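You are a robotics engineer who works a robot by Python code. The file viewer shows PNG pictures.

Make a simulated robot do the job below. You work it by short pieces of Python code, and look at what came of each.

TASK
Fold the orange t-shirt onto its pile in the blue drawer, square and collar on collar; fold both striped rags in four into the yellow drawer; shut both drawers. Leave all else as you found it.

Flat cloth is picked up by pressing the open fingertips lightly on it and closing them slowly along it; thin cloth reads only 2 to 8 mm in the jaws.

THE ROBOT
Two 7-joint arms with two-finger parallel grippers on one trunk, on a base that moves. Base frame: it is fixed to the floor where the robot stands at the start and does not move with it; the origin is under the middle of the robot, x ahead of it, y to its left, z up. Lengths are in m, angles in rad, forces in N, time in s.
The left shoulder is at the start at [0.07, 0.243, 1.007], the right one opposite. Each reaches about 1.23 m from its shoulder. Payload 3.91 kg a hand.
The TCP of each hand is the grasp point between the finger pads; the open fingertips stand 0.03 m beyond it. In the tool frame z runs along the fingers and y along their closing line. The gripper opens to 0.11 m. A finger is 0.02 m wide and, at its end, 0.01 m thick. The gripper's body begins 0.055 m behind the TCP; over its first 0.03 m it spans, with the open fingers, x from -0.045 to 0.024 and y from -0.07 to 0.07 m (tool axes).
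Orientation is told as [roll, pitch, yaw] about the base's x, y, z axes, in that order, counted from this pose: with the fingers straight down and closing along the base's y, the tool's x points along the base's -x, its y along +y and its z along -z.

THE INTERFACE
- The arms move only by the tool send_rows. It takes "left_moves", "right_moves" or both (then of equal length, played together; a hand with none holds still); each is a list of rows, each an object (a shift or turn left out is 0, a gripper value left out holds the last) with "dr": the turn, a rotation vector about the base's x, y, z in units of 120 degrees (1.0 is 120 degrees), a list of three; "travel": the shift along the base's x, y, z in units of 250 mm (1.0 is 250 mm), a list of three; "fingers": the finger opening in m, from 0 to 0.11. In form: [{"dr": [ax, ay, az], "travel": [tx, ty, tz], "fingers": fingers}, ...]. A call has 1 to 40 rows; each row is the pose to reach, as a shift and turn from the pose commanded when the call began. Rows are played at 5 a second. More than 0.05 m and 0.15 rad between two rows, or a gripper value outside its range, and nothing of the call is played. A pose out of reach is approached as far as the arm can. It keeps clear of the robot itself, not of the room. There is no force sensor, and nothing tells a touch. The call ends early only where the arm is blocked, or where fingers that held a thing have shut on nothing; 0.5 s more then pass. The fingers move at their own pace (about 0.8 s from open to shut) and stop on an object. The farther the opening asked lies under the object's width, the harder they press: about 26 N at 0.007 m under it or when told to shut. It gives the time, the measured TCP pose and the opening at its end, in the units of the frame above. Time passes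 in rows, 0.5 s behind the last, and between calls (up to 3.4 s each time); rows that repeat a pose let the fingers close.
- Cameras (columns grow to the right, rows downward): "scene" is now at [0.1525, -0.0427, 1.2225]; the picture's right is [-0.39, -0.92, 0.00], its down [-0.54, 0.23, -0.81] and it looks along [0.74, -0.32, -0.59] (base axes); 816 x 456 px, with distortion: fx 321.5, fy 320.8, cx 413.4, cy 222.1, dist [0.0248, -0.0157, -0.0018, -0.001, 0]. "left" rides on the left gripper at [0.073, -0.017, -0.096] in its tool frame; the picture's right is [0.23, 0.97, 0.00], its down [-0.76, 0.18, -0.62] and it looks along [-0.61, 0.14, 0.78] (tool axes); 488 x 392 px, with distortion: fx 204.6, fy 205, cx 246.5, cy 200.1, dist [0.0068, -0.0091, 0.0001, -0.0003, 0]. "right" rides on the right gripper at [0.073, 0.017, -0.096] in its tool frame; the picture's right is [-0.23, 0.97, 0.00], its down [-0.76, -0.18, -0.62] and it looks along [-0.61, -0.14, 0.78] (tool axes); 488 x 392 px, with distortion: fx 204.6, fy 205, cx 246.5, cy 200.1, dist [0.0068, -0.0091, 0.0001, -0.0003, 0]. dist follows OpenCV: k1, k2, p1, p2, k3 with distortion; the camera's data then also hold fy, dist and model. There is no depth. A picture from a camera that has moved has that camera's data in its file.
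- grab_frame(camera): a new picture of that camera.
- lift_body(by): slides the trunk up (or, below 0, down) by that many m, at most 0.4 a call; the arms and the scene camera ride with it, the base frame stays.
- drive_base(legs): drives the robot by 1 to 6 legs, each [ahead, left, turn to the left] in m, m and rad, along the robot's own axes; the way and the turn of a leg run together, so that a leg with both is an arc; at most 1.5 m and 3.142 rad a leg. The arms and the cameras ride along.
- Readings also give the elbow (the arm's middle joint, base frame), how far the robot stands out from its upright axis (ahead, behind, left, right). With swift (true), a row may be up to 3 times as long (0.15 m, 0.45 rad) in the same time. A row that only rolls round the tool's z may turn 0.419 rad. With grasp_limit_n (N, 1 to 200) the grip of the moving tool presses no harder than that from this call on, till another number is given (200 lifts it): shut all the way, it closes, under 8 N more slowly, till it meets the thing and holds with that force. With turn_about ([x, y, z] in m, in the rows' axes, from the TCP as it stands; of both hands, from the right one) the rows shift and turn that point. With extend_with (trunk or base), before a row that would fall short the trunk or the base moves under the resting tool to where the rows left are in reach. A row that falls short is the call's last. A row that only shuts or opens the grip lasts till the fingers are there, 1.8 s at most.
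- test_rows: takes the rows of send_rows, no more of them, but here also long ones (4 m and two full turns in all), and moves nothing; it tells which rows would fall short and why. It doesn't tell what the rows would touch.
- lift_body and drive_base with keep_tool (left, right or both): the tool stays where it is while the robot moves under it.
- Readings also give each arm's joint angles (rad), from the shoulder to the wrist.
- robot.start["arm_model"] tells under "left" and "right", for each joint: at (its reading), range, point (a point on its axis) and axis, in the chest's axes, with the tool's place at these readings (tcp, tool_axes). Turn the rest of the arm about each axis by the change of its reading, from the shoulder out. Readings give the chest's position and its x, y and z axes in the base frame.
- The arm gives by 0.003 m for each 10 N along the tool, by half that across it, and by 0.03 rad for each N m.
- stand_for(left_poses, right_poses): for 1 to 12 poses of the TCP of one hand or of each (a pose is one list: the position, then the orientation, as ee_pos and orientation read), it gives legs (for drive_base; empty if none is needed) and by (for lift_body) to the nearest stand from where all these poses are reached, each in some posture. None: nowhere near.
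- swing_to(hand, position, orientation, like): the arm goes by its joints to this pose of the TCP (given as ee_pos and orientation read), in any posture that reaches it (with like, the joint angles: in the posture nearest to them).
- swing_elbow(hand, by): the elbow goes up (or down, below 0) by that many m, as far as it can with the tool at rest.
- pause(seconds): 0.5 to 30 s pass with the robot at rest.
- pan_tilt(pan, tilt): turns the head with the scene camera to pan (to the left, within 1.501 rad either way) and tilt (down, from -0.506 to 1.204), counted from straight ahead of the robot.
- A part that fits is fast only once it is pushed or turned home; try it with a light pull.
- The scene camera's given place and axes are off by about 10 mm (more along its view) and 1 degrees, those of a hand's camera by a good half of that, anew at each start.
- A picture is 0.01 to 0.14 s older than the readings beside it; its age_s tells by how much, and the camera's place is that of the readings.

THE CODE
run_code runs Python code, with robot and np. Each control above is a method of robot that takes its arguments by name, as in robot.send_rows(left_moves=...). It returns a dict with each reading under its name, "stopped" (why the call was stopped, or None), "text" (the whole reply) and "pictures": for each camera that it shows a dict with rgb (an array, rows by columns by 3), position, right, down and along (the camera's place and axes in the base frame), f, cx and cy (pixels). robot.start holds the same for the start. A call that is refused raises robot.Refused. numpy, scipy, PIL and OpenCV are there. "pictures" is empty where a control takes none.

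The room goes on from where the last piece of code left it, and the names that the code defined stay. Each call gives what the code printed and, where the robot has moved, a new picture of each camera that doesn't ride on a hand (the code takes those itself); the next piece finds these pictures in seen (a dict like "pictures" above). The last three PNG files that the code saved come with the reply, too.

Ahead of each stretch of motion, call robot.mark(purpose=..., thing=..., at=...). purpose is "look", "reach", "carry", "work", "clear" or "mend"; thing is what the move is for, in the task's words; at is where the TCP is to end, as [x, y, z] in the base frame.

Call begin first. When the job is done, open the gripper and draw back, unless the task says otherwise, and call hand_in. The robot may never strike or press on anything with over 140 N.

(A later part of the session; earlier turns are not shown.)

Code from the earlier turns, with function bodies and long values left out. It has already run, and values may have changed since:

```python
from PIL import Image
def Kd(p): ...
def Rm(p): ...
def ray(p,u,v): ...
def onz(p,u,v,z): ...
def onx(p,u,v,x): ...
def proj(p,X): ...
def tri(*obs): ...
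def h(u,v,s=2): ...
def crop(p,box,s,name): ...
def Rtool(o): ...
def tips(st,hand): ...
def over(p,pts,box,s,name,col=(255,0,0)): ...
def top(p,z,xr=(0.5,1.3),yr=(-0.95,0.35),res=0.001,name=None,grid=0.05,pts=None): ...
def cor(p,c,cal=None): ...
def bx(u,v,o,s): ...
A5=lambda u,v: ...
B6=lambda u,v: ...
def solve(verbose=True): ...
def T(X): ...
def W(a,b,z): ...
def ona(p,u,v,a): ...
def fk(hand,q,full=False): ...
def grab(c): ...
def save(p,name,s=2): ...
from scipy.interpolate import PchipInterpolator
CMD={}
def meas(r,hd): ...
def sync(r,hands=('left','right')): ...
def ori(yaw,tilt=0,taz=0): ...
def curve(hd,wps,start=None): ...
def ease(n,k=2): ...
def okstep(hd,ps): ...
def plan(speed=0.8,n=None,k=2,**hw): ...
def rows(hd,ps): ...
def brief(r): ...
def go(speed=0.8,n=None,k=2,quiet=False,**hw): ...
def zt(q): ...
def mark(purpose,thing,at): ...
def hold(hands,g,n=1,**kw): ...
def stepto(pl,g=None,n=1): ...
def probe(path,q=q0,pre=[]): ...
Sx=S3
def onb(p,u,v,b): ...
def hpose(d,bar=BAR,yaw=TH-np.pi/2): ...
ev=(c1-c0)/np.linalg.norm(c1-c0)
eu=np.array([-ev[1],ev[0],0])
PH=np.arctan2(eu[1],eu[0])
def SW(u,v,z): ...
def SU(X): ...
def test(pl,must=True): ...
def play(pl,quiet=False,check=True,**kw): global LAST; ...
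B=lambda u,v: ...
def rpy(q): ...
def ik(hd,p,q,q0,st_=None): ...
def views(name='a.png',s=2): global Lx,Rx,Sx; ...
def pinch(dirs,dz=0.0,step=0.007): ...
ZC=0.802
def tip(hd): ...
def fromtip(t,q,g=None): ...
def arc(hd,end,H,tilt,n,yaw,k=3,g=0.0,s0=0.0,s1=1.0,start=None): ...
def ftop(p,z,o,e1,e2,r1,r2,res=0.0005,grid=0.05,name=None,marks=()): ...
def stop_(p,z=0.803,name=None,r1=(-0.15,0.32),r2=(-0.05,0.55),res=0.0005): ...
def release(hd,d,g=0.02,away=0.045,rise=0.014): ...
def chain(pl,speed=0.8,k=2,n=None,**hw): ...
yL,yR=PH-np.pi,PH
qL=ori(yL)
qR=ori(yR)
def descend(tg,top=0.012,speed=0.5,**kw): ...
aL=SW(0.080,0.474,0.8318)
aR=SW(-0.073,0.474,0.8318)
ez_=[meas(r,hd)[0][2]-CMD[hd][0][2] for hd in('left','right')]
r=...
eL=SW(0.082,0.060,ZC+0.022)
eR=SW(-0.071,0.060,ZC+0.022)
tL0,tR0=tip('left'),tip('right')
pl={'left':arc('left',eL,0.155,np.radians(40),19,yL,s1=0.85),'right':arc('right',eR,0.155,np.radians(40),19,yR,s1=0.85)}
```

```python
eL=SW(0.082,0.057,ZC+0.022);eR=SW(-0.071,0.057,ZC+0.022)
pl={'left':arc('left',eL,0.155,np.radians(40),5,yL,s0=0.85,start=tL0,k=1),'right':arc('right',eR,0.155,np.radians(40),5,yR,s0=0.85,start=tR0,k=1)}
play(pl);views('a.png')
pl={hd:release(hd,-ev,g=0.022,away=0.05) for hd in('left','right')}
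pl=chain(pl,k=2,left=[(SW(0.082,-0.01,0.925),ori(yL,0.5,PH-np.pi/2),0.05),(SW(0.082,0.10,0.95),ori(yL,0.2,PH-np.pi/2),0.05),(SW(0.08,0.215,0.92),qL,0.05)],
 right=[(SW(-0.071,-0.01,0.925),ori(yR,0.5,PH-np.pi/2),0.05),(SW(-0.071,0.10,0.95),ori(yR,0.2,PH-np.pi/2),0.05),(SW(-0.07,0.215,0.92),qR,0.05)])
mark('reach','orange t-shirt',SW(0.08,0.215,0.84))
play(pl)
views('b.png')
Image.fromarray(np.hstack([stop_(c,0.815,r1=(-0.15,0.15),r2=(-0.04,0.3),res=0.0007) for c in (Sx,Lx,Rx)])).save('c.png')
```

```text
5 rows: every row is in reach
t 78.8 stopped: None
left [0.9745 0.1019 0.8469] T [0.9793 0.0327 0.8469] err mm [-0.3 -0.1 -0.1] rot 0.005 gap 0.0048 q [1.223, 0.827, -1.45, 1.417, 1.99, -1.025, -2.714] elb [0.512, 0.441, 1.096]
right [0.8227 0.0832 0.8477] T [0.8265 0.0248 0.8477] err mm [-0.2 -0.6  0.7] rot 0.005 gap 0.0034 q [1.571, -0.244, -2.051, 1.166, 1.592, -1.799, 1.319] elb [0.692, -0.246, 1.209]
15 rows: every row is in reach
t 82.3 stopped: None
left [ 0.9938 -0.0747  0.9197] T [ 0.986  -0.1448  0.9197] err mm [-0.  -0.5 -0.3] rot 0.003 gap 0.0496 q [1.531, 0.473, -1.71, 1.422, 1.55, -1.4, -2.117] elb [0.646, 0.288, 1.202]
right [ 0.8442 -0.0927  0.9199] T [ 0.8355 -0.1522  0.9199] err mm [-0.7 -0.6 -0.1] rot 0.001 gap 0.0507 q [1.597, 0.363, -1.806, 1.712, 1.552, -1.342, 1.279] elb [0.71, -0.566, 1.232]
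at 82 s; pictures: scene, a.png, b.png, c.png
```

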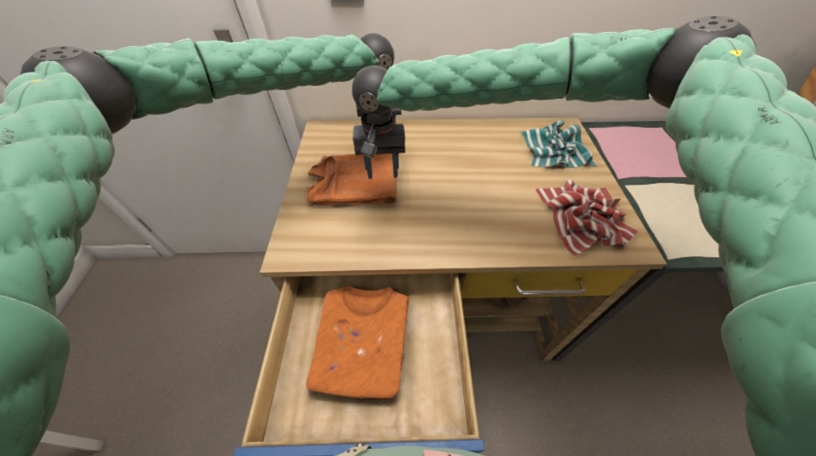

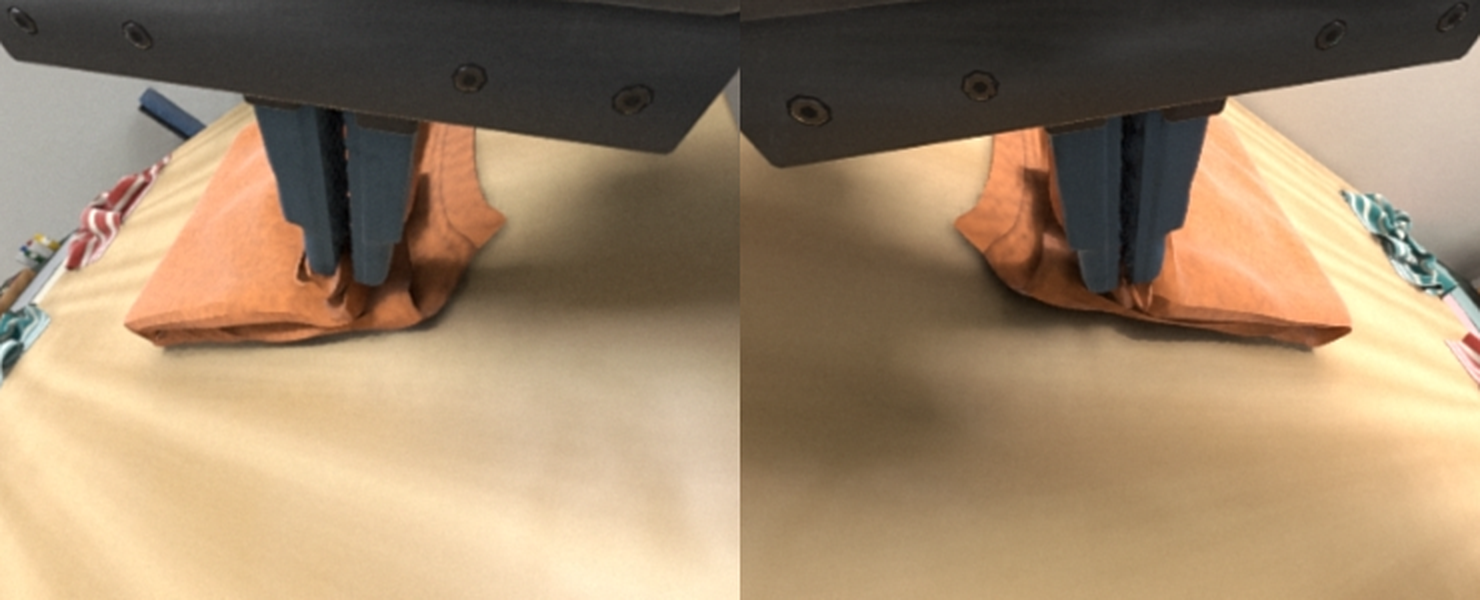

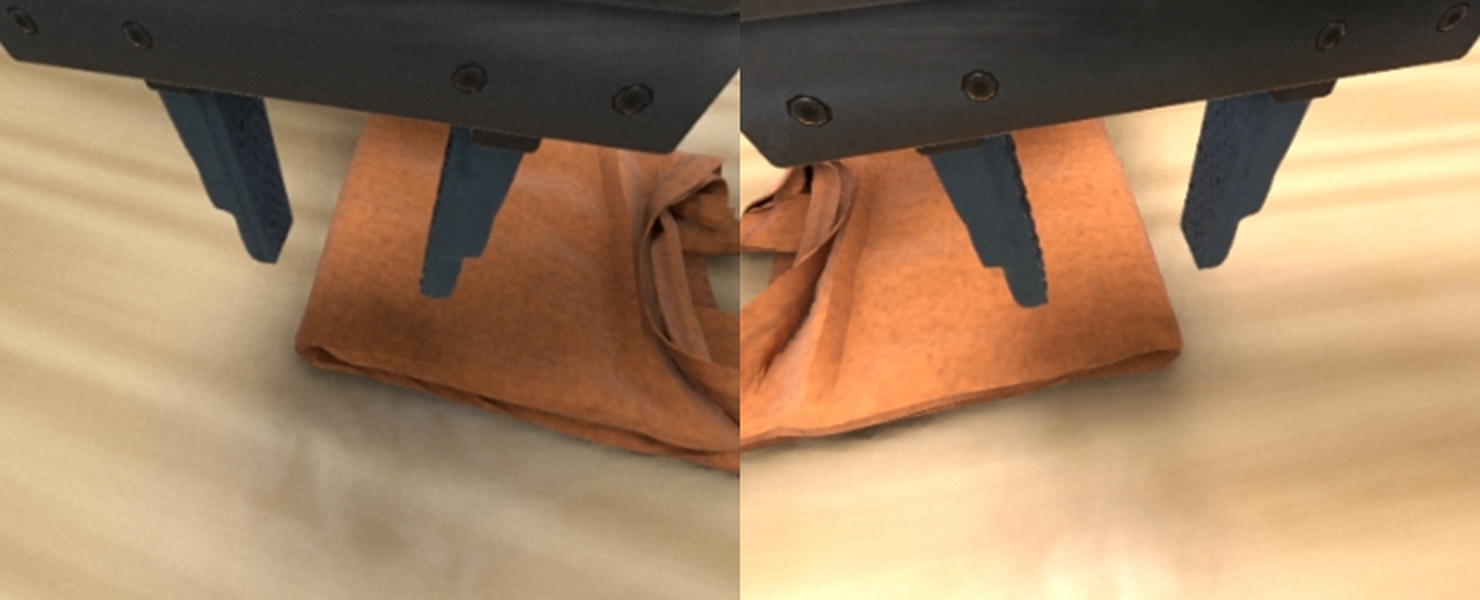

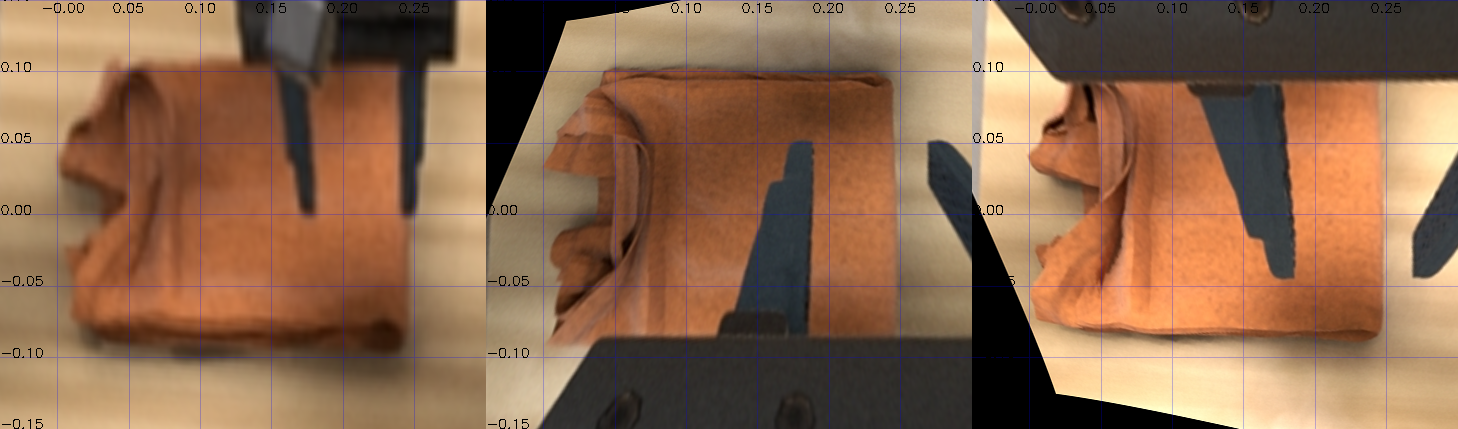

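```python
azv=np.arctan2(-ev[1],-ev[0])
qL=ori(yL,np.radians(9),azv);qR=ori(yR,np.radians(9),azv)
yt=qL.apply([0,1,0]);yt=yt if yt@ev<0 else -yt;print(yt)  # toward the inner finger
g=0.04
aL=fromtip(SW(0.078,0.212,0.8062)-yt*(g/2+.004),qL)[0];aR=fromtip(SW(-0.069,0.214,0.8062)-yt*(g/2+.004),qR)[0]
r=descend({'left':(aL,qL,g),'right':(aR,qR,g)},top=0.02)
views('a.png')
```

```text
[-0.11767056  0.98065381  0.15643447]
7 rows: every row is in reach
t 84.1 stopped: None
left [ 0.9947 -0.1018  0.8344] T [ 0.985  -0.1719  0.8344] err mm [-0.2 -2.1  2.3] rot 0.004 gap 0.0408 q [1.475, 0.354, -1.799, 1.314, 1.463, -1.424, -2.079] elb [0.668, 0.229, 1.169]
right [ 0.8483 -0.1215  0.8343] T [ 0.8376 -0.1812  0.8343] err mm [-0.9 -2.3  2.2] rot 0.003 gap 0.0405 q [1.463, 0.447, -1.803, 1.703, 1.478, -1.157, 1.201] elb [0.693, -0.611, 1.165]
at 84 s; pictures: scene, a.png
```

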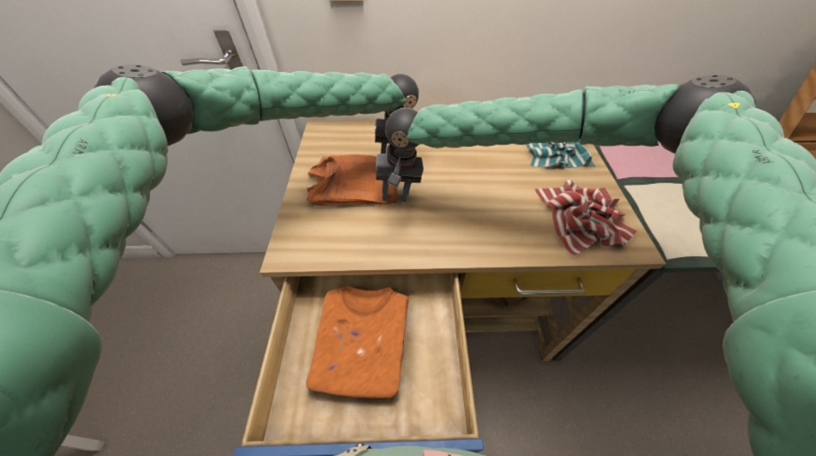

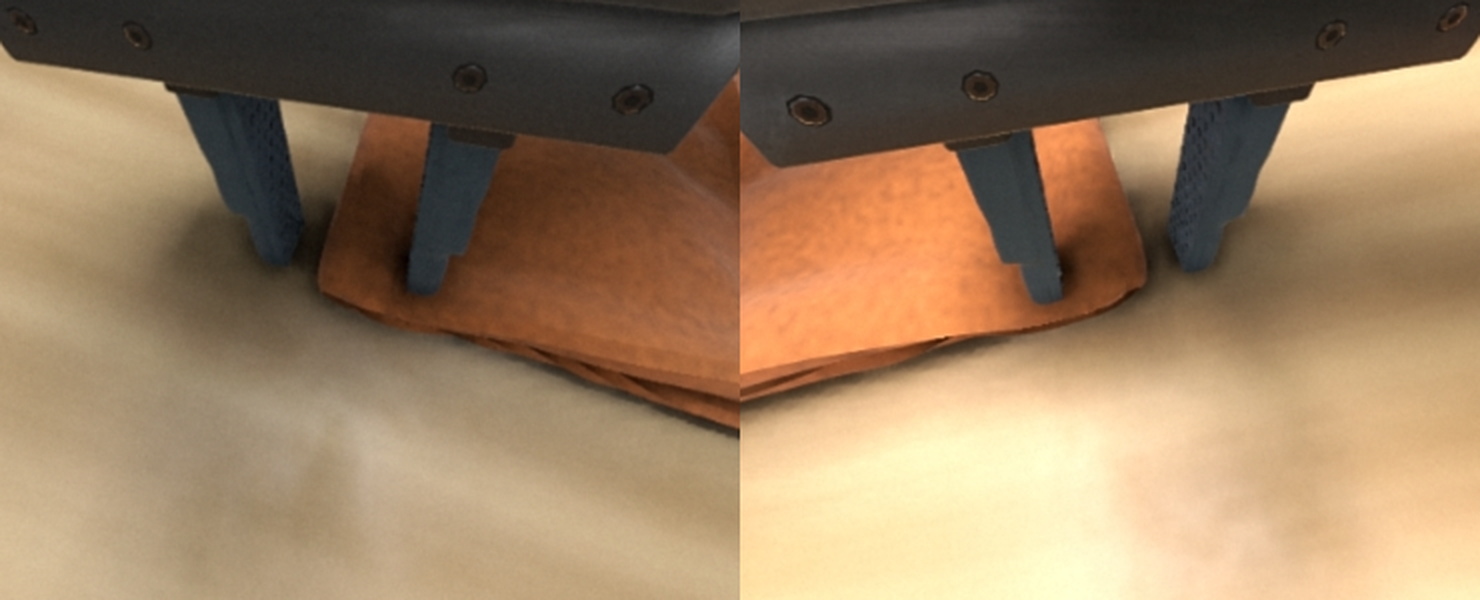

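```python
mark('carry','orange t-shirt',[0.40,0.01,0.77])
r=pinch({'left':yt,'right':yt});views('a.png')
```

```text
6 rows: every row is in reach
t 86.4 stopped: None
left [ 0.9928 -0.0849  0.8376] T [ 0.9843 -0.1549  0.8376] err mm [-0.  -2.4  2.8] rot 0.003 gap 0.0071 q [1.478, 0.382, -1.796, 1.333, 1.459, -1.428, -2.087] elb [0.663, 0.244, 1.171]
right [ 0.8471 -0.1043  0.8371] T [ 0.8376 -0.164   0.8371] err mm [-0.  -2.3  2.3] rot 0.01 gap 0.0082 q [1.468, 0.421, -1.805, 1.695, 1.482, -1.15, 1.22] elb [0.698, -0.597, 1.166]
at 87 s; pictures: scene, a.png
```

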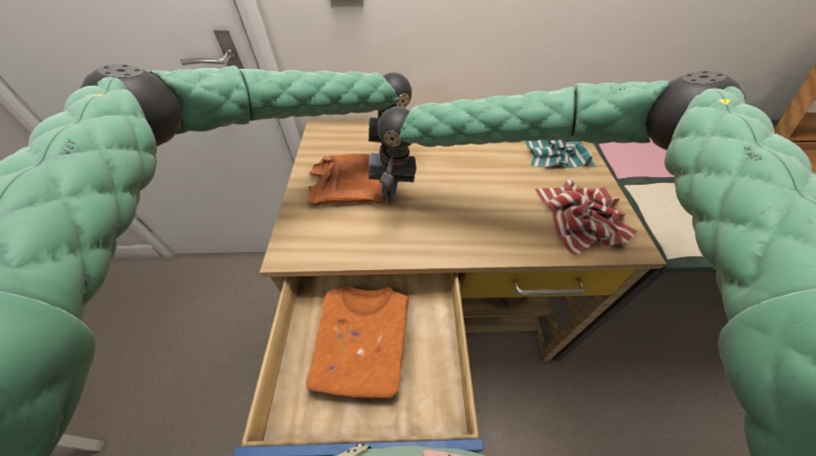

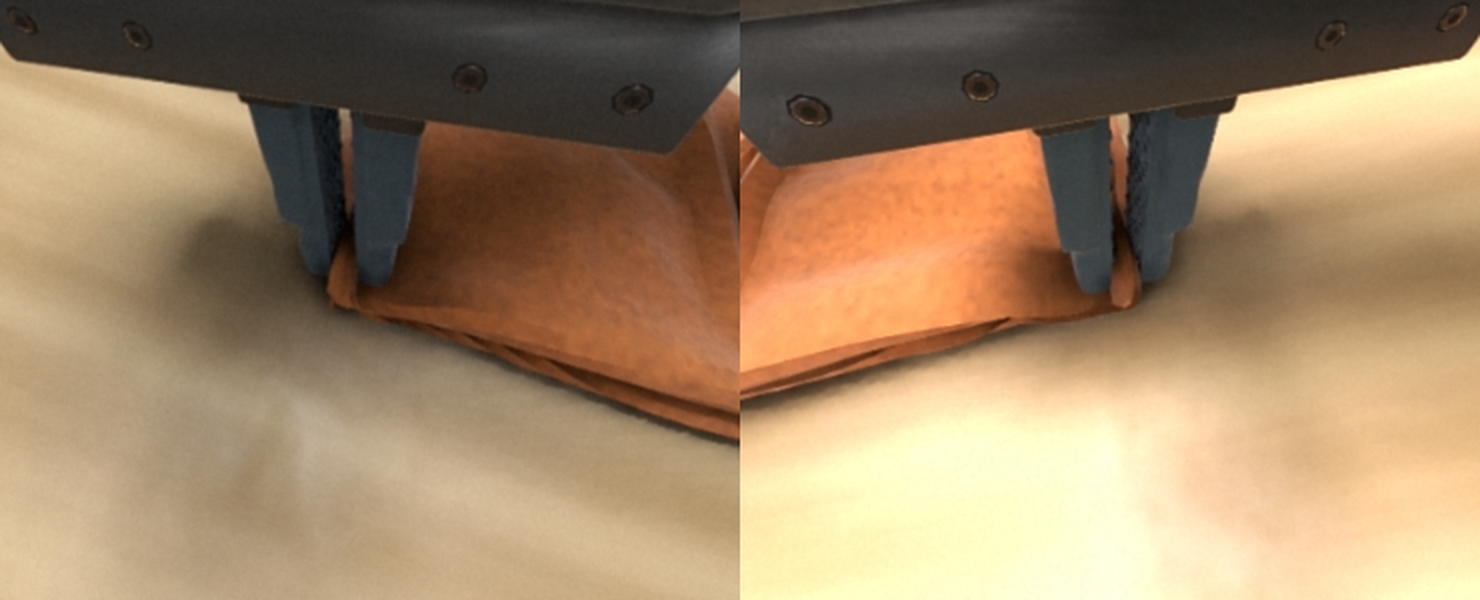

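```python
SEP=np.linalg.norm(tip('left')-tip('right'));C0=(tip('left')+tip('right'))/2;print(SEP,C0)
def pair(C,al,lean=0,sep=None,g=0.0):
    "al: direction right->left; lean>0: fingers point to al+90deg"
    sep=sep or SEP;d=np.array([np.cos(al),np.sin(al),0])
    return {'left':fromtip(np.array(C)+d*sep/2,ori(al-np.pi,lean,al+np.pi/2),g),'right':fromtip(np.array(C)-d*sep/2,ori(al,lean,al+np.pi/2),g)}
def ppath(keys,n,k=2):
    K=np.array(keys,float);d=[max(np.linalg.norm(K[i+1,:3]-K[i,:3])/.05,abs(K[i+1,3]-K[i,3])/.15,.05) for i in range(len(K)-1)]
    s=np.concatenate([[0],np.cumsum(d)]);f=PchipInterpolator(s/s[-1],K);pl={'left':[],'right':[]}
    for t in ease(n,k):
        v=f(t);o=pair(v[:3],v[3],v[4],v[5] if len(v)>5 else None)
        for hd in pl: pl[hd].append(o[hd])
    return pl
K1=[[*C0,PH,np.radians(9)],[C0[0]-.006,C0[1]+.04,0.92,PH,0.08],[C0[0]-.015,C0[1]+.075,1.06,PH,0]]
K2=[K1[-1],[0.75,-0.04,1.07,0.9,0],[0.575,-0.066,1.06,np.pi/2,0]]
K3=[K2[-1],[0.575,-0.066,0.96,np.pi/2,0],[0.48,-0.066,0.83,np.pi/2,-.2],[0.40,-0.066,0.74,np.pi/2,-.25]]
a,b,c=ppath(K1,12),ppath(K2,16),ppath(K3,12)
test({hd:a[hd]+b[hd]+c[hd] for hd in a},False)
play(a)
views('a.png');crop(Sx,(250,20,540,220),5,'b.png')
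```

```text
0.14701360481261586 [ 0.91940906 -0.0876211   0.80518318]
40 rows: left hand would fall short: row 34, 35, 36, 37, 38, 39, 40 (row 34: joint 4 at its end (1 is at the shoulder); short by 0.032 m and 0.052 rad; the last pose is in reach with the trunk moved by 0.1 m; with extend_with the robot looks for a place from which the rows are in reach)
12 rows: every row is in reach
t 89.8 stopped: None
left [ 0.9775 -0.0037  1.09  ] T [ 0.9748 -0.0729  1.09  ] err mm [0.1 0.2 0. ] rot 0.007 gap 0.0068 q [1.698, 0.6, -1.639, 1.511, 1.67, -1.574, -2.166] elb [0.609, 0.348, 1.283]
right [ 0.8316 -0.0216  1.0905] T [ 0.828  -0.0804  1.0905] err mm [ 0.2 -0.2  0.5] rot 0.008 gap 0.0075 q [1.751, 0.265, -1.672, 1.662, 1.737, -1.494, 1.316] elb [0.713, -0.514, 1.318]
at 90 s; pictures: scene, a.png, b.png
```

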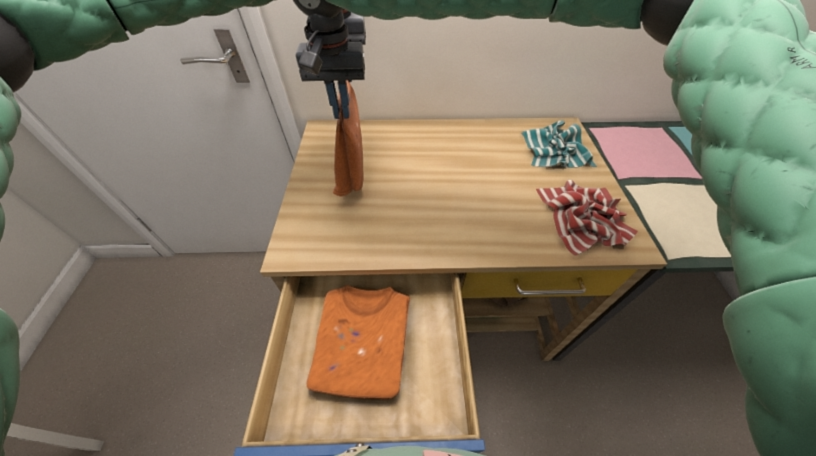

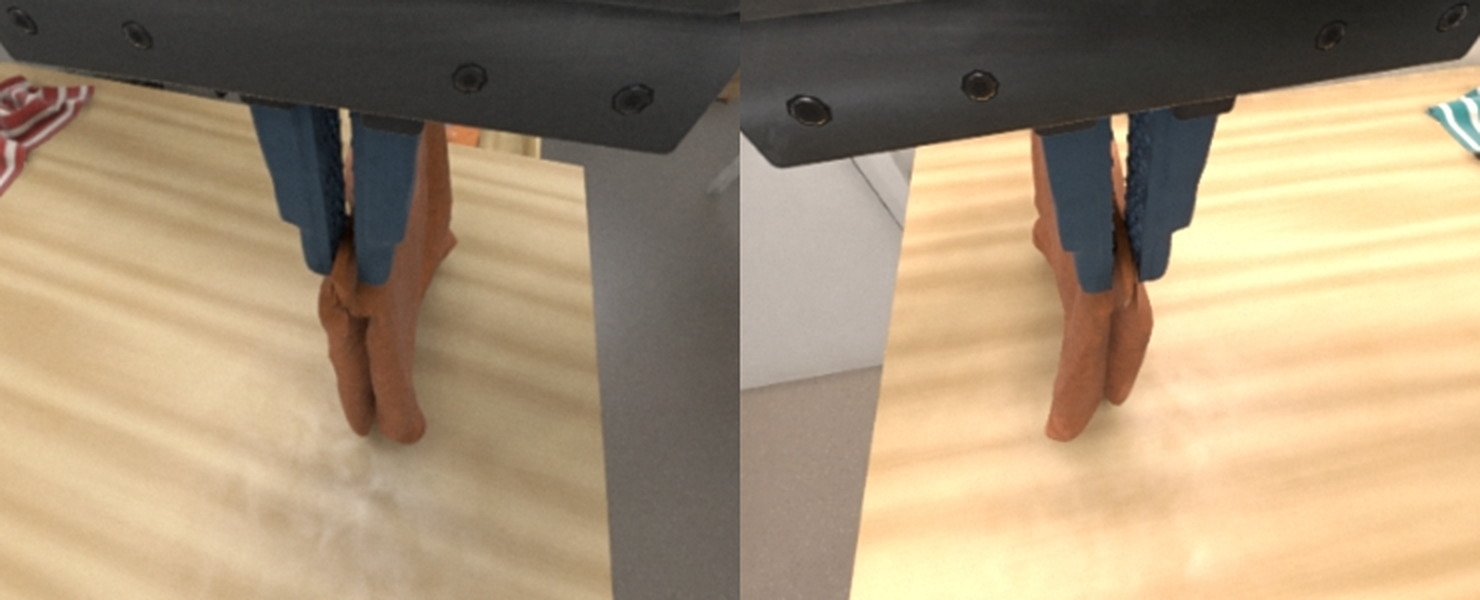

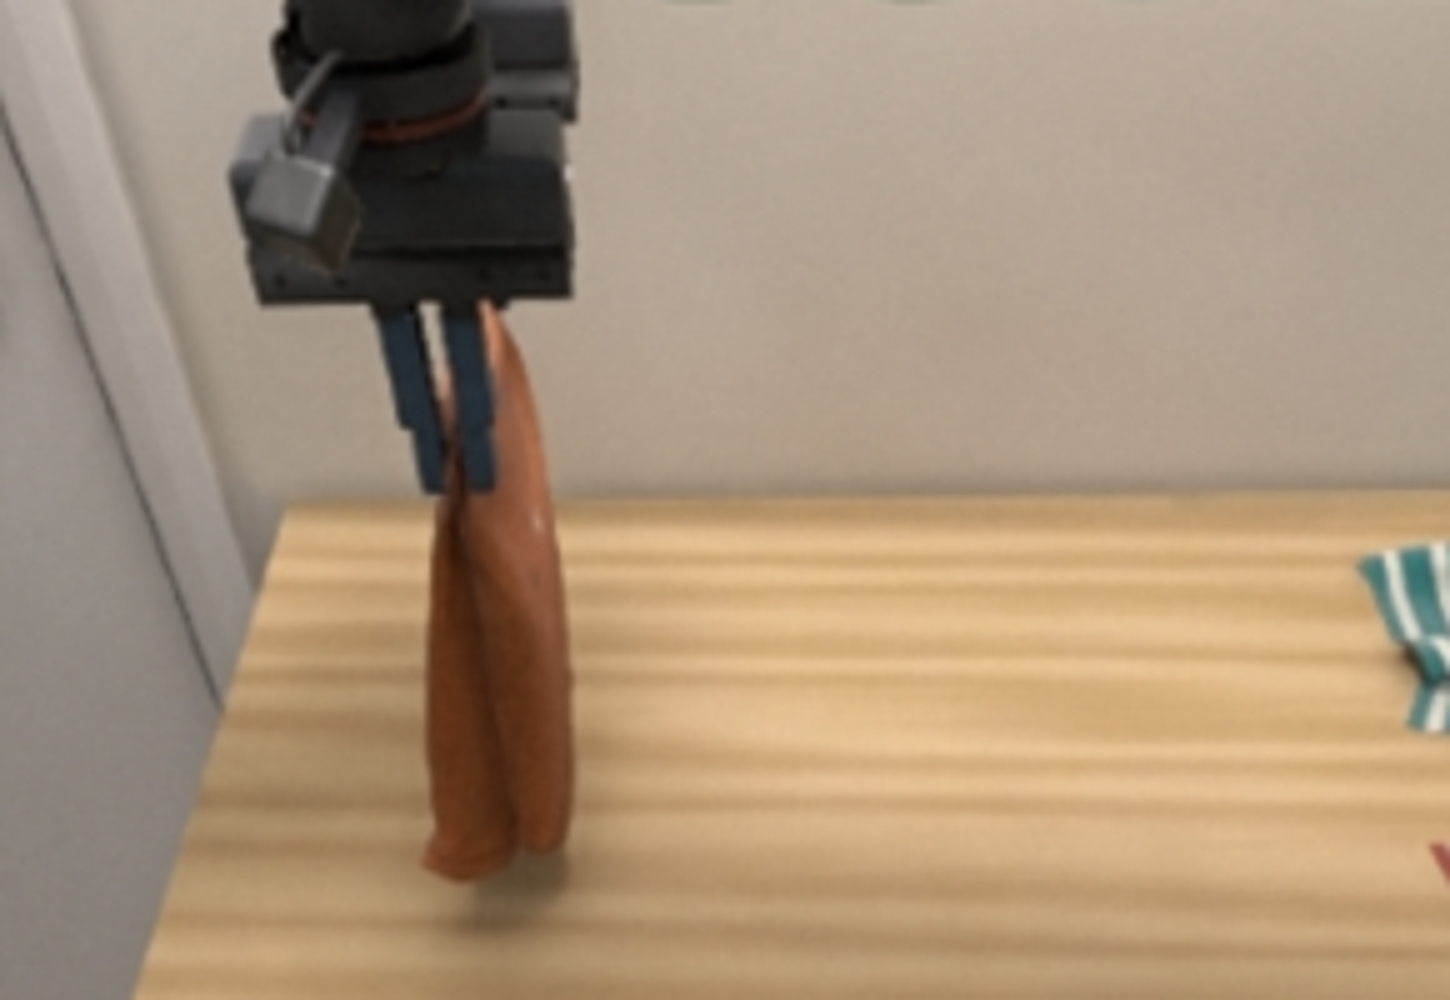

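```python
mark('carry','orange t-shirt',[0.575,0.008,1.09])
r=robot.drive_base(legs=[[-0.12,0.03,0.0]]);LAST=r;print(r['text']);sync(r)
C1=(tip('left')+tip('right'))/2;d=tip('left')-tip('right');al=np.arctan2(d[1],d[0]);print(C1,al,np.linalg.norm(d))
K2=[[*C1,al,0],[0.68,-0.03,1.06,0.85,0],[0.572,-0.066,1.04,np.pi/2,0],[0.572,-0.066,0.99,np.pi/2,0]]
K3=[K2[-1],[0.572,-0.066,0.95,np.pi/2,0],[0.48,-0.066,0.83,np.pi/2,-.2],[0.40,-0.066,0.74,np.pi/2,-.25]]
b,c=ppath(K2,19,3),ppath(K3,12)
test({hd:b[hd]+c[hd] for hd in b})
play(b)
views('a.png');save(Sx,'b.png')
```

```text
time: 92.1
left_ee_pos: [0.8575, 0.0197, 1.0892]
left_orientation: [0.004, -0.005, -3.025]
left_finger_gap: 0.0068
left_joint angles: [1.696, 0.599, -1.641, 1.508, 1.67, -1.573, -2.168]
left_elbow: [0.49, 0.37, 1.282]
right_ee_pos: [0.7113, 0.0015, 1.0895]
right_orientation: [0.003, 0.002, 0.115]
right_finger_gap: 0.0075
right_joint angles: [1.751, 0.265, -1.676, 1.662, 1.731, -1.492, 1.316]
right_elbow: [0.593, -0.491, 1.317]
trunk travel left (down, up): [-0.671, 0.269]
robot x, y, heading: [-0.0165, -0.171, 0.05]
stands out: [0.98, 0.27, 0.6, 0.42]
chest position: [-0.0047, -0.1692, 1.2255]
chest axes: [[0.9987, 0.0502, -0.0108], [-0.0502, 0.9987, -0.002], [0.0106, 0.0026, 0.9999]]
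head pan, tilt: [-0.002, 0.86]
[0.78429752 0.01057294 1.0593504 ] 0.12242742168090621 0.1472372660549575
31 rows: every row is in reach
19 rows: every row is in reach
t 96.7 stopped: None
left [0.5713 0.0073 1.02  ] T [ 0.5704 -0.0331  1.02  ] err mm [-0.7 -0.2  0. ] rot 0.004 gap 0.0065 q [1.688, 0.86, -1.724, 2.234, 1.583, -1.47, -0.251] elb [0.399, 0.478, 1.265]
right [ 0.5714 -0.14    1.0201] T [ 0.5601 -0.1801  1.0201] err mm [-0.6 -0.5  0.1] rot 0.006 gap 0.0068 q [1.656, 0.553, -1.682, 2.143, 1.59, -1.477, 0.068] elb [0.555, -0.64, 1.263]
at 97 s; pictures: scene, a.png, b.png
```

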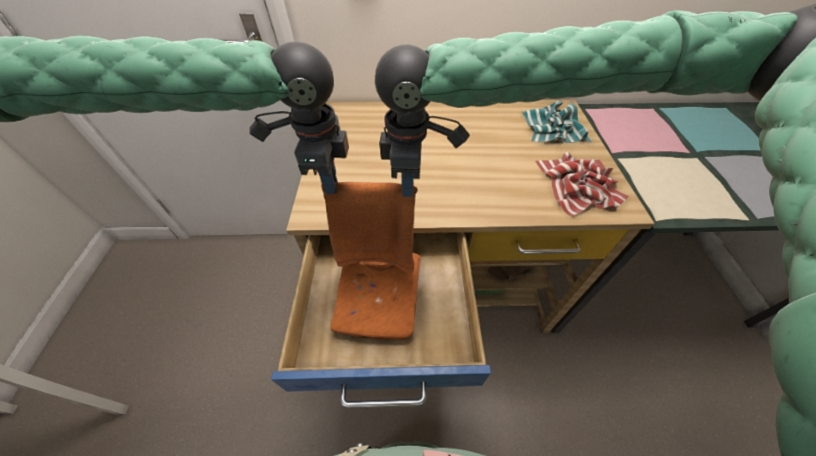

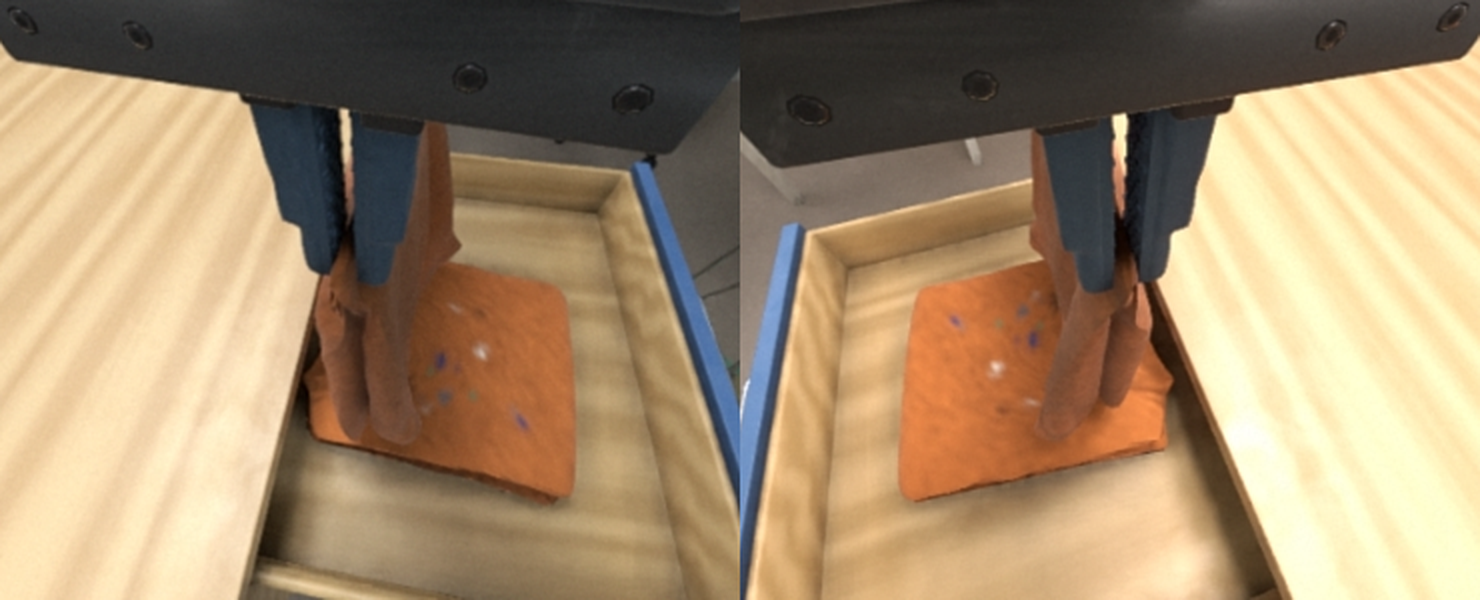

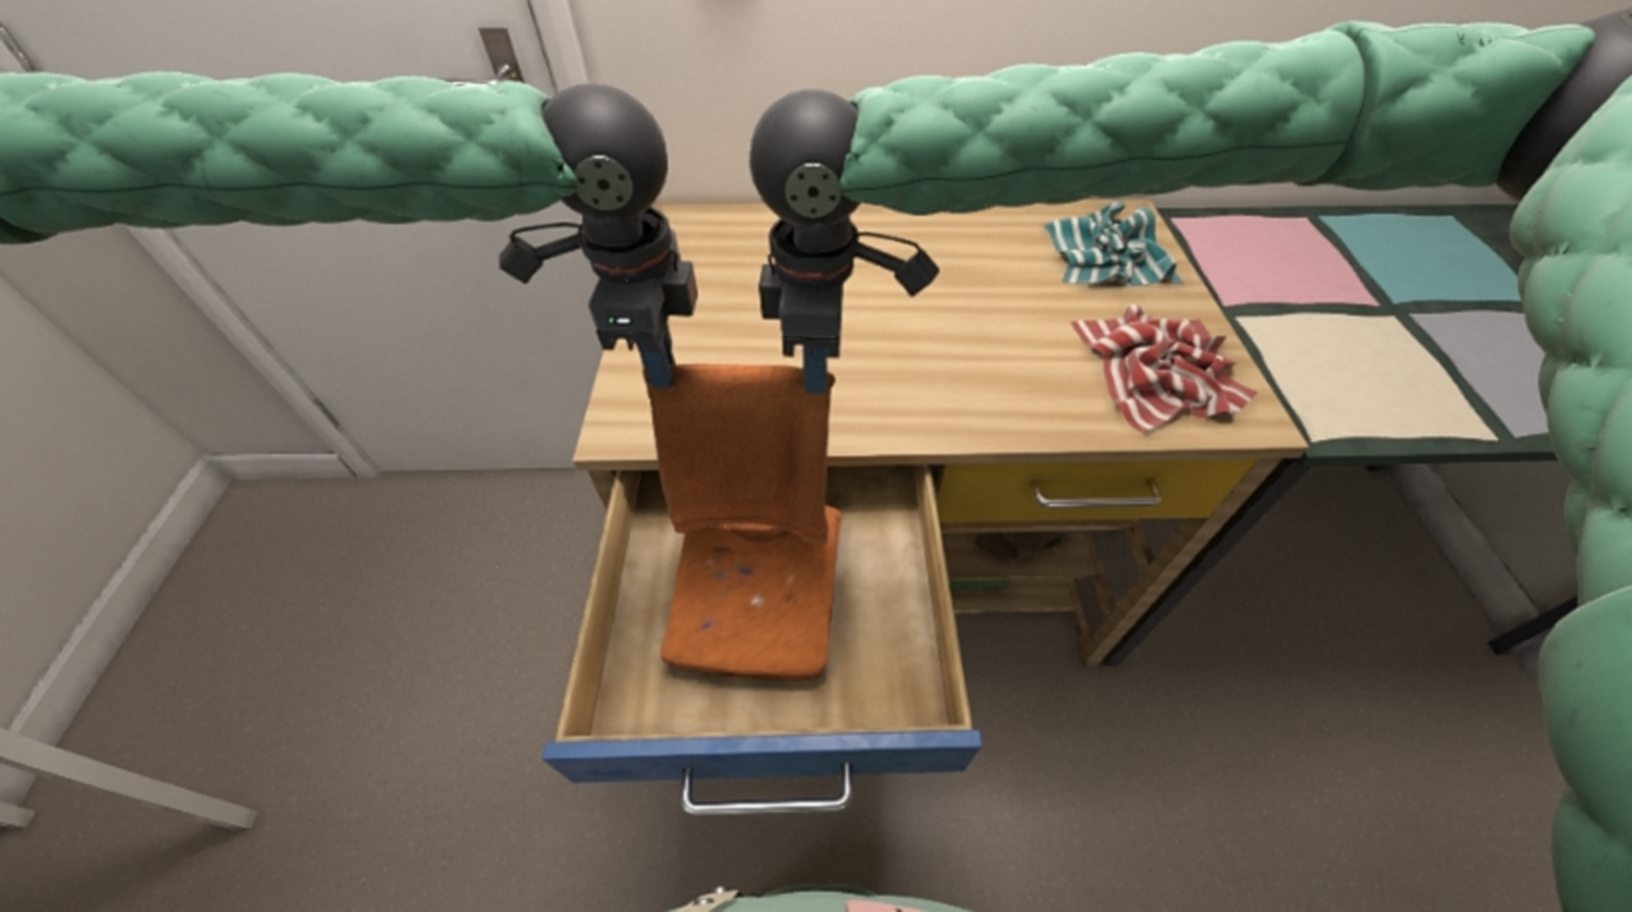

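```python
def vv(X,Y,s=2):
    X=X%(370*s);return (429-((X+.5)/s-.5),299-((Y+.5)/s-.5))
print('hem L',tri((Sx,*h(677,531)),(Lx,*vv(412,440))))
print('hem R',tri((Sx,*h(823,543)),(Rx,*vv(1052,438))))
print('hem R2',tri((Sx,*h(806,541)),(Lx,*vv(460,247))))
print('white',tri((Sx,*h(756,601)),(Lx,*vv(480,352)),(Rx,*vv(996,368))))
print('purple2',tri((Sx,*h(708,625)),(Lx,*vv(521,421)),(Rx,*vv(956,322))))
print('easel foot',onz(Sx,*h(252,822),0),onz(Sx,*h(28,820),0))
crop(Sx,(310,170,440,345),7,'a.png')
a=Image.fromarray(Lx['rgb'][40:260,160:320][::-1,::-1]).resize((640,880),Image.BICUBIC);b=Image.fromarray(Rx['rgb'][40:260,180:340][::-1,::-1]).resize((640,880),Image.BICUBIC)
Image.fromarray(np.hstack([np.array(a),np.array(b)])).save('b.png')
```

```text
hem L (array([0.5277, 0.0246, 0.7764]), [0.0003, 0.0003])
hem R (array([ 0.521 , -0.1495,  0.7741]), [0.0005, 0.0005])
hem R2 (array([ 0.5093, -0.1308,  0.7984]), [0.0008, 0.0008])
white (array([ 0.4717, -0.0712,  0.7167]), [0.0004, 0.0006, 0.0009])
purple2 (array([ 0.4363, -0.019 ,  0.7219]), [0.0009, 0.0014, 0.0011])
easel foot [0.30526548 0.93844838 0.        ] [0.27517584 1.38478377 0.        ]
at 97 s; pictures: a.png, b.png
```

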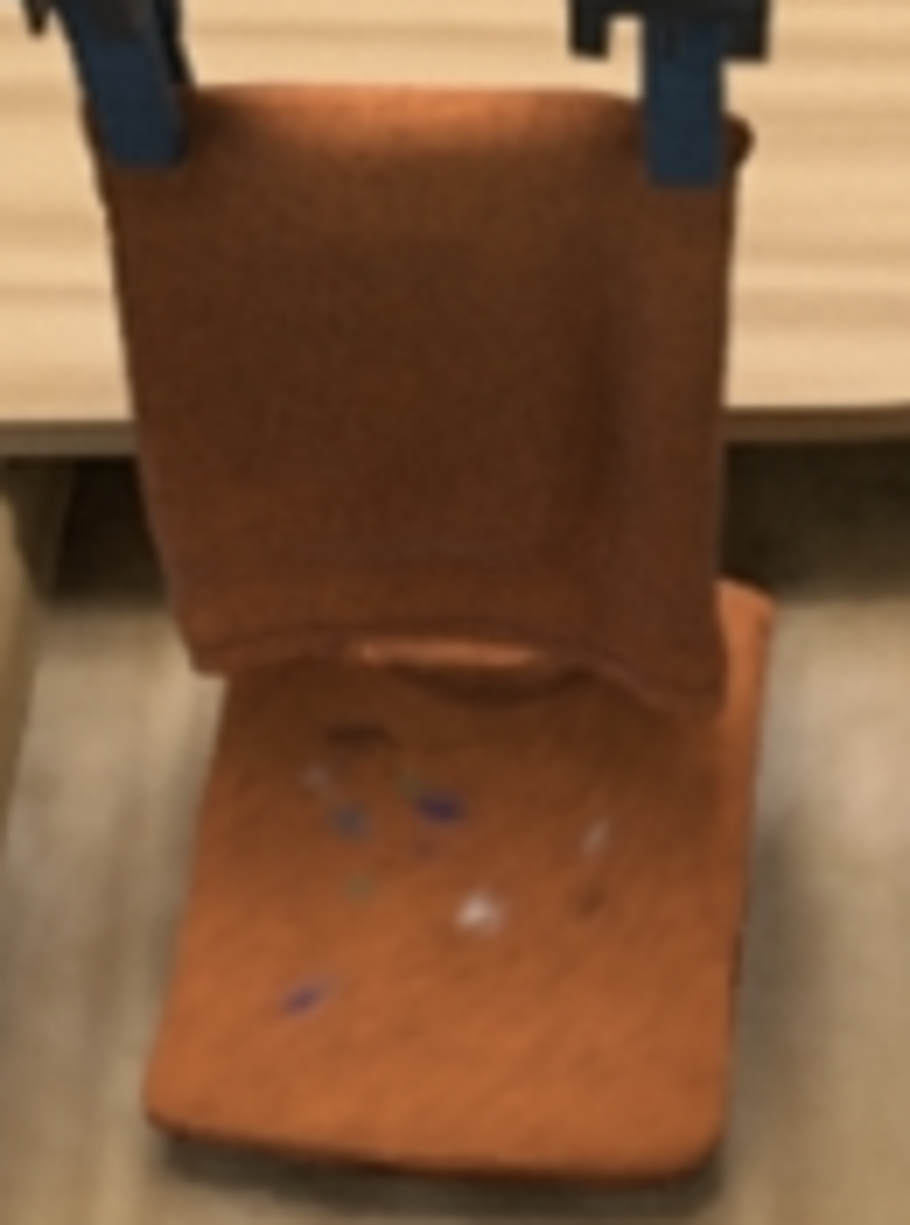

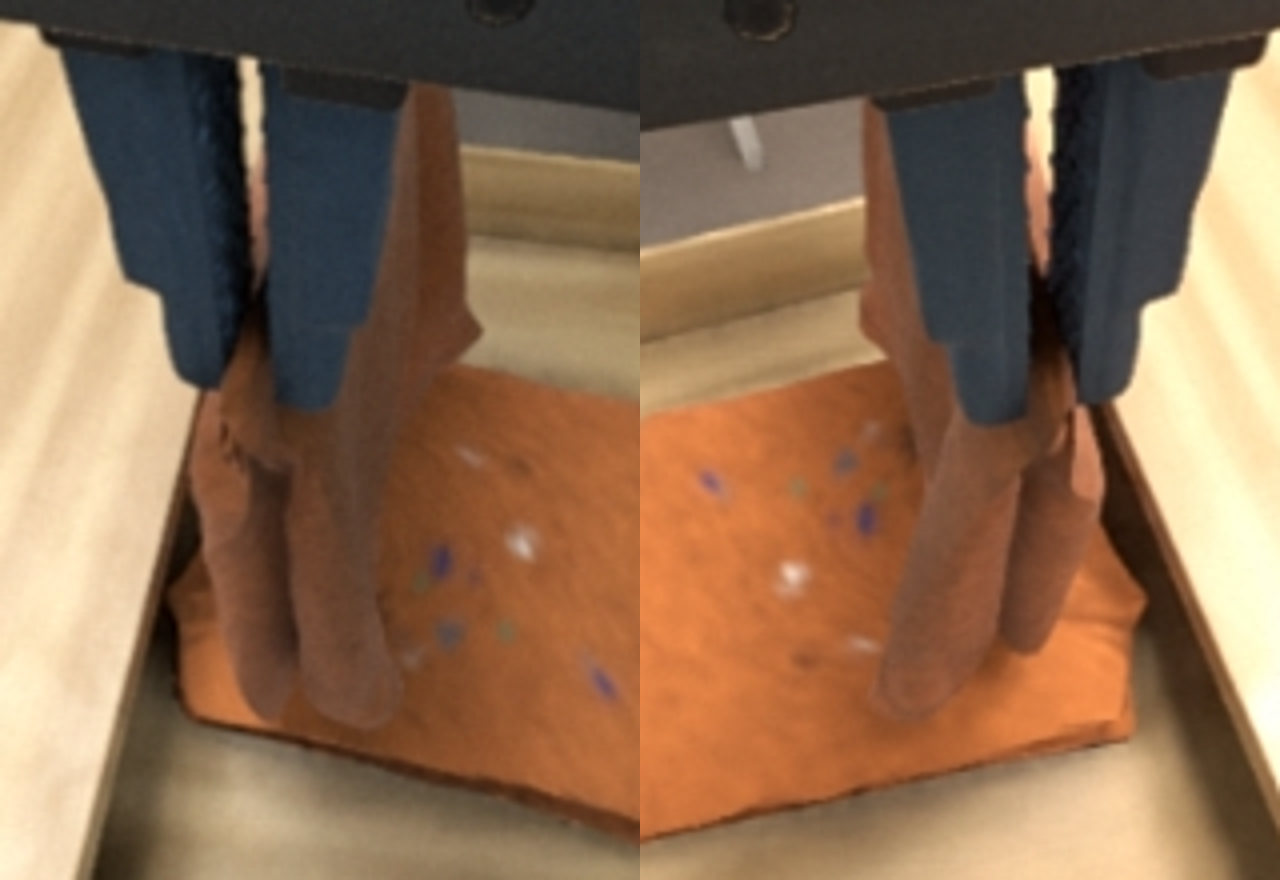

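```python
Y=-0.066;A=np.pi/2
K=[[0.572,Y,0.99,A,0],[0.60,Y,1.04,A,0],[0.71,Y,1.05,A,0],[0.775,Y,1.03,A,0],[0.76,Y,1.003,A,-0.05],[0.70,Y,0.975,A,-0.15],[0.63,Y,0.915,A,-0.35],[0.585,Y,0.878,A,-0.5]]
mark('carry','orange t-shirt',[0.40,0.008,0.765])
play(ppath(K,24,2))
views('a.png');crop(Sx,(290,130,470,345),6,'b.png')
```

```text
24 rows: every row is in reach
t 103.1 stopped: None
left [0.5699 0.0083 0.9042] T [ 0.5691 -0.0321  0.9042] err mm [-0.7  0.8 -0.1] rot 0.004 gap 0.0065 q [1.52, 0.881, -1.888, 2.374, 0.768, -1.335, 0.026] elb [0.391, 0.486, 1.196]
right [ 0.5705 -0.14    0.9049] T [ 0.5592 -0.18    0.9049] err mm [-0.1 -0.5  0.6] rot 0.006 gap 0.0068 q [1.553, 0.503, -1.895, 2.265, 0.855, -1.484, 0.356] elb [0.566, -0.616, 1.206]
at 103 s; pictures: scene, a.png, b.png
```

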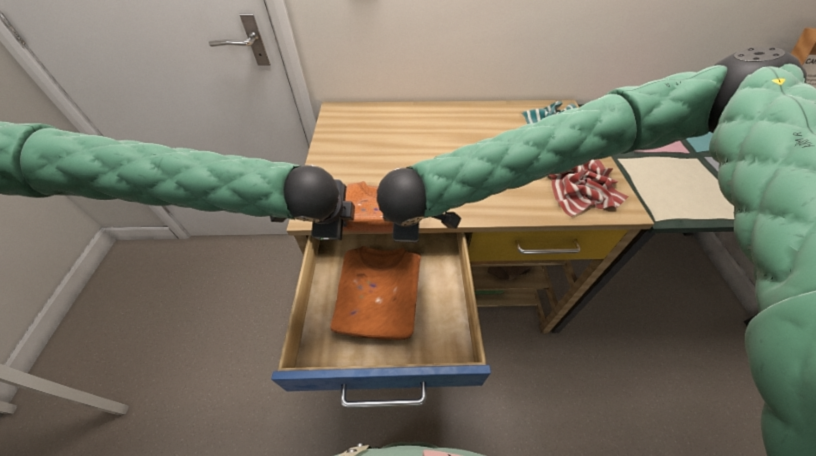

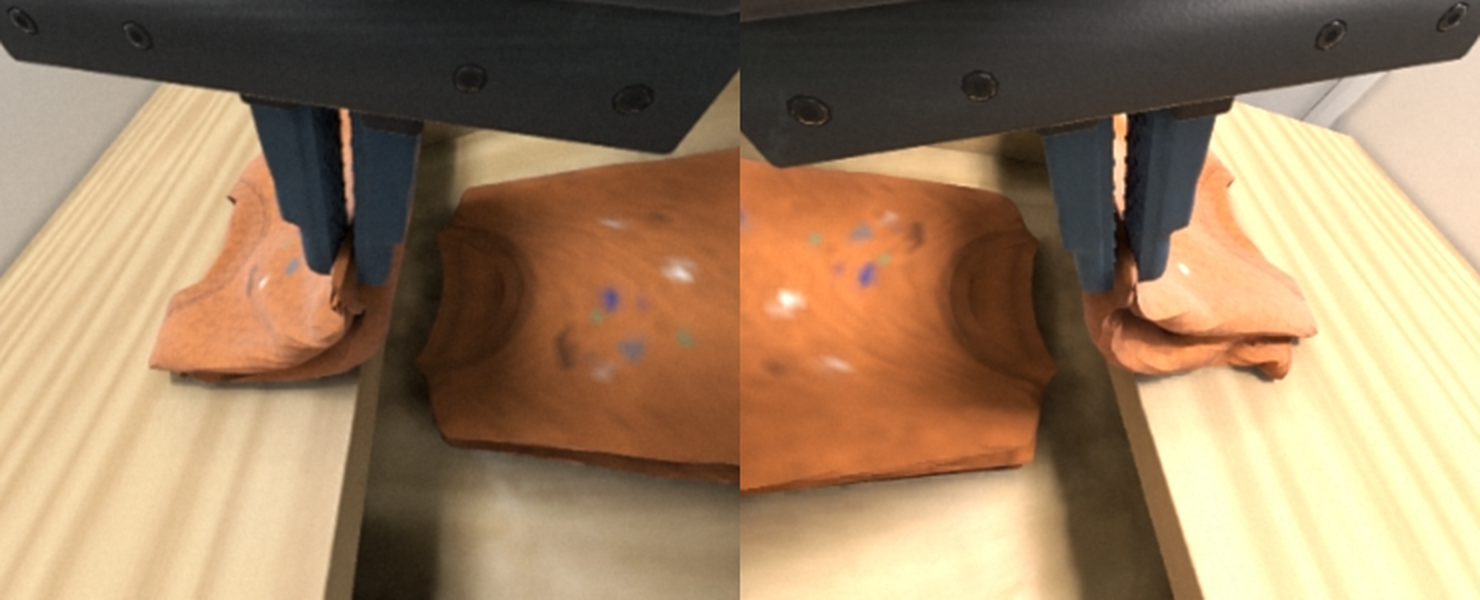

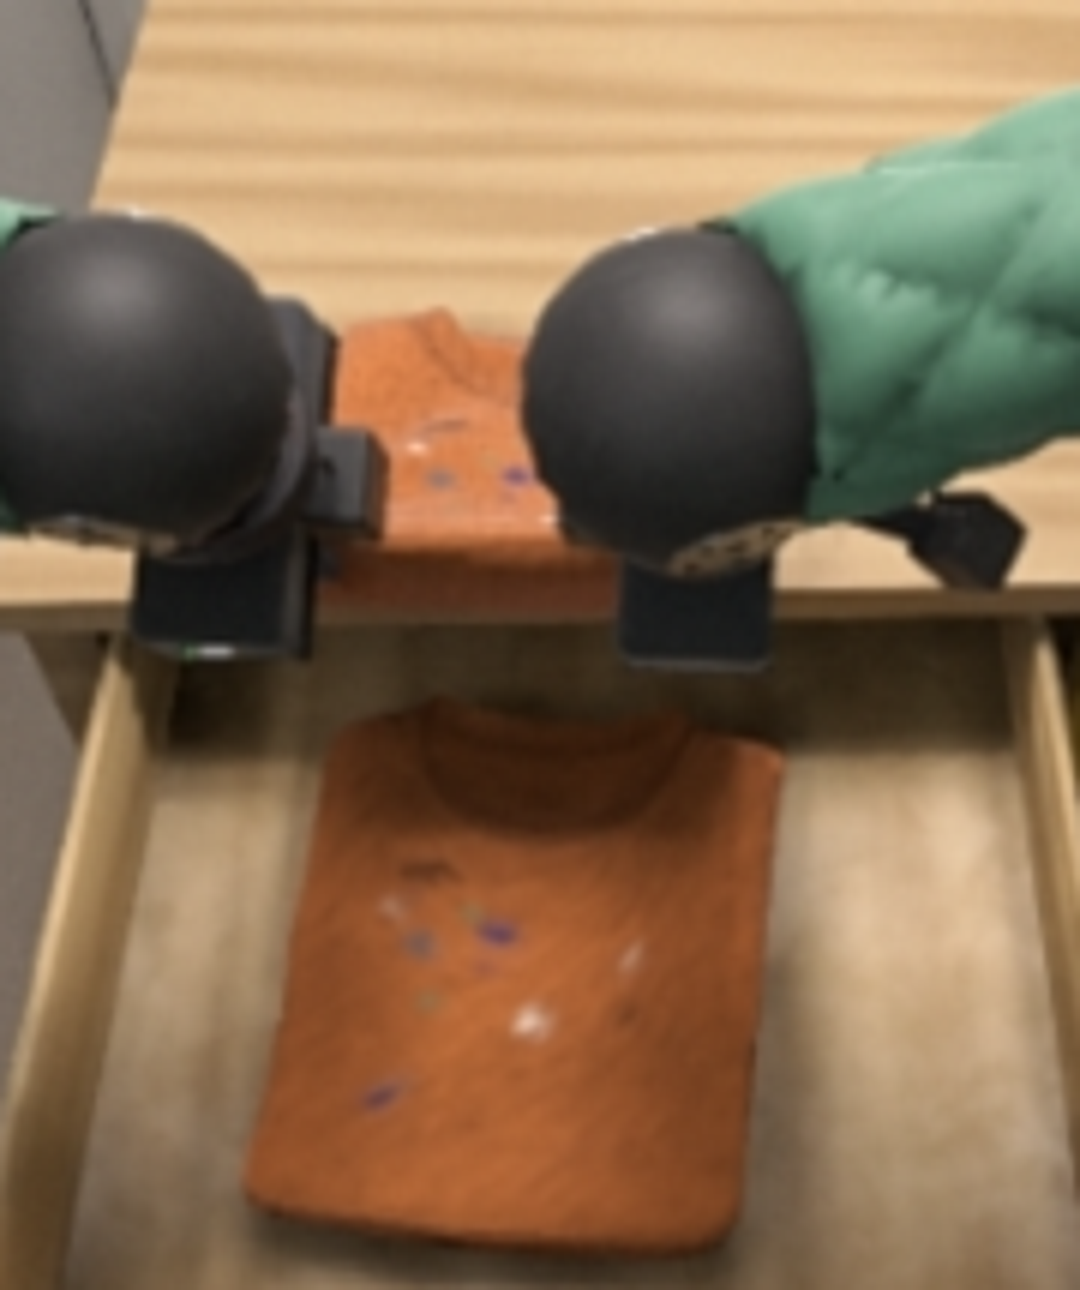

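```python
def zoomv(p,X0,Y0,X1,Y1,s=8):
    u1,v1=vv(X0,Y0);u0,v0=vv(X1,Y1);im=p['rgb'][int(v0):int(v1),int(u0):int(u1)][::-1,::-1]
    return np.array(Image.fromarray(im).resize((im.shape[1]*s,im.shape[0]*s),Image.BICUBIC))
Image.fromarray(zoomv(Lx,130,150,430,410)).save('a.png');Image.fromarray(zoomv(Rx,1060,150,1360,410)).save('b.png')
```

```text
at 103 s; pictures: a.png, b.png
```

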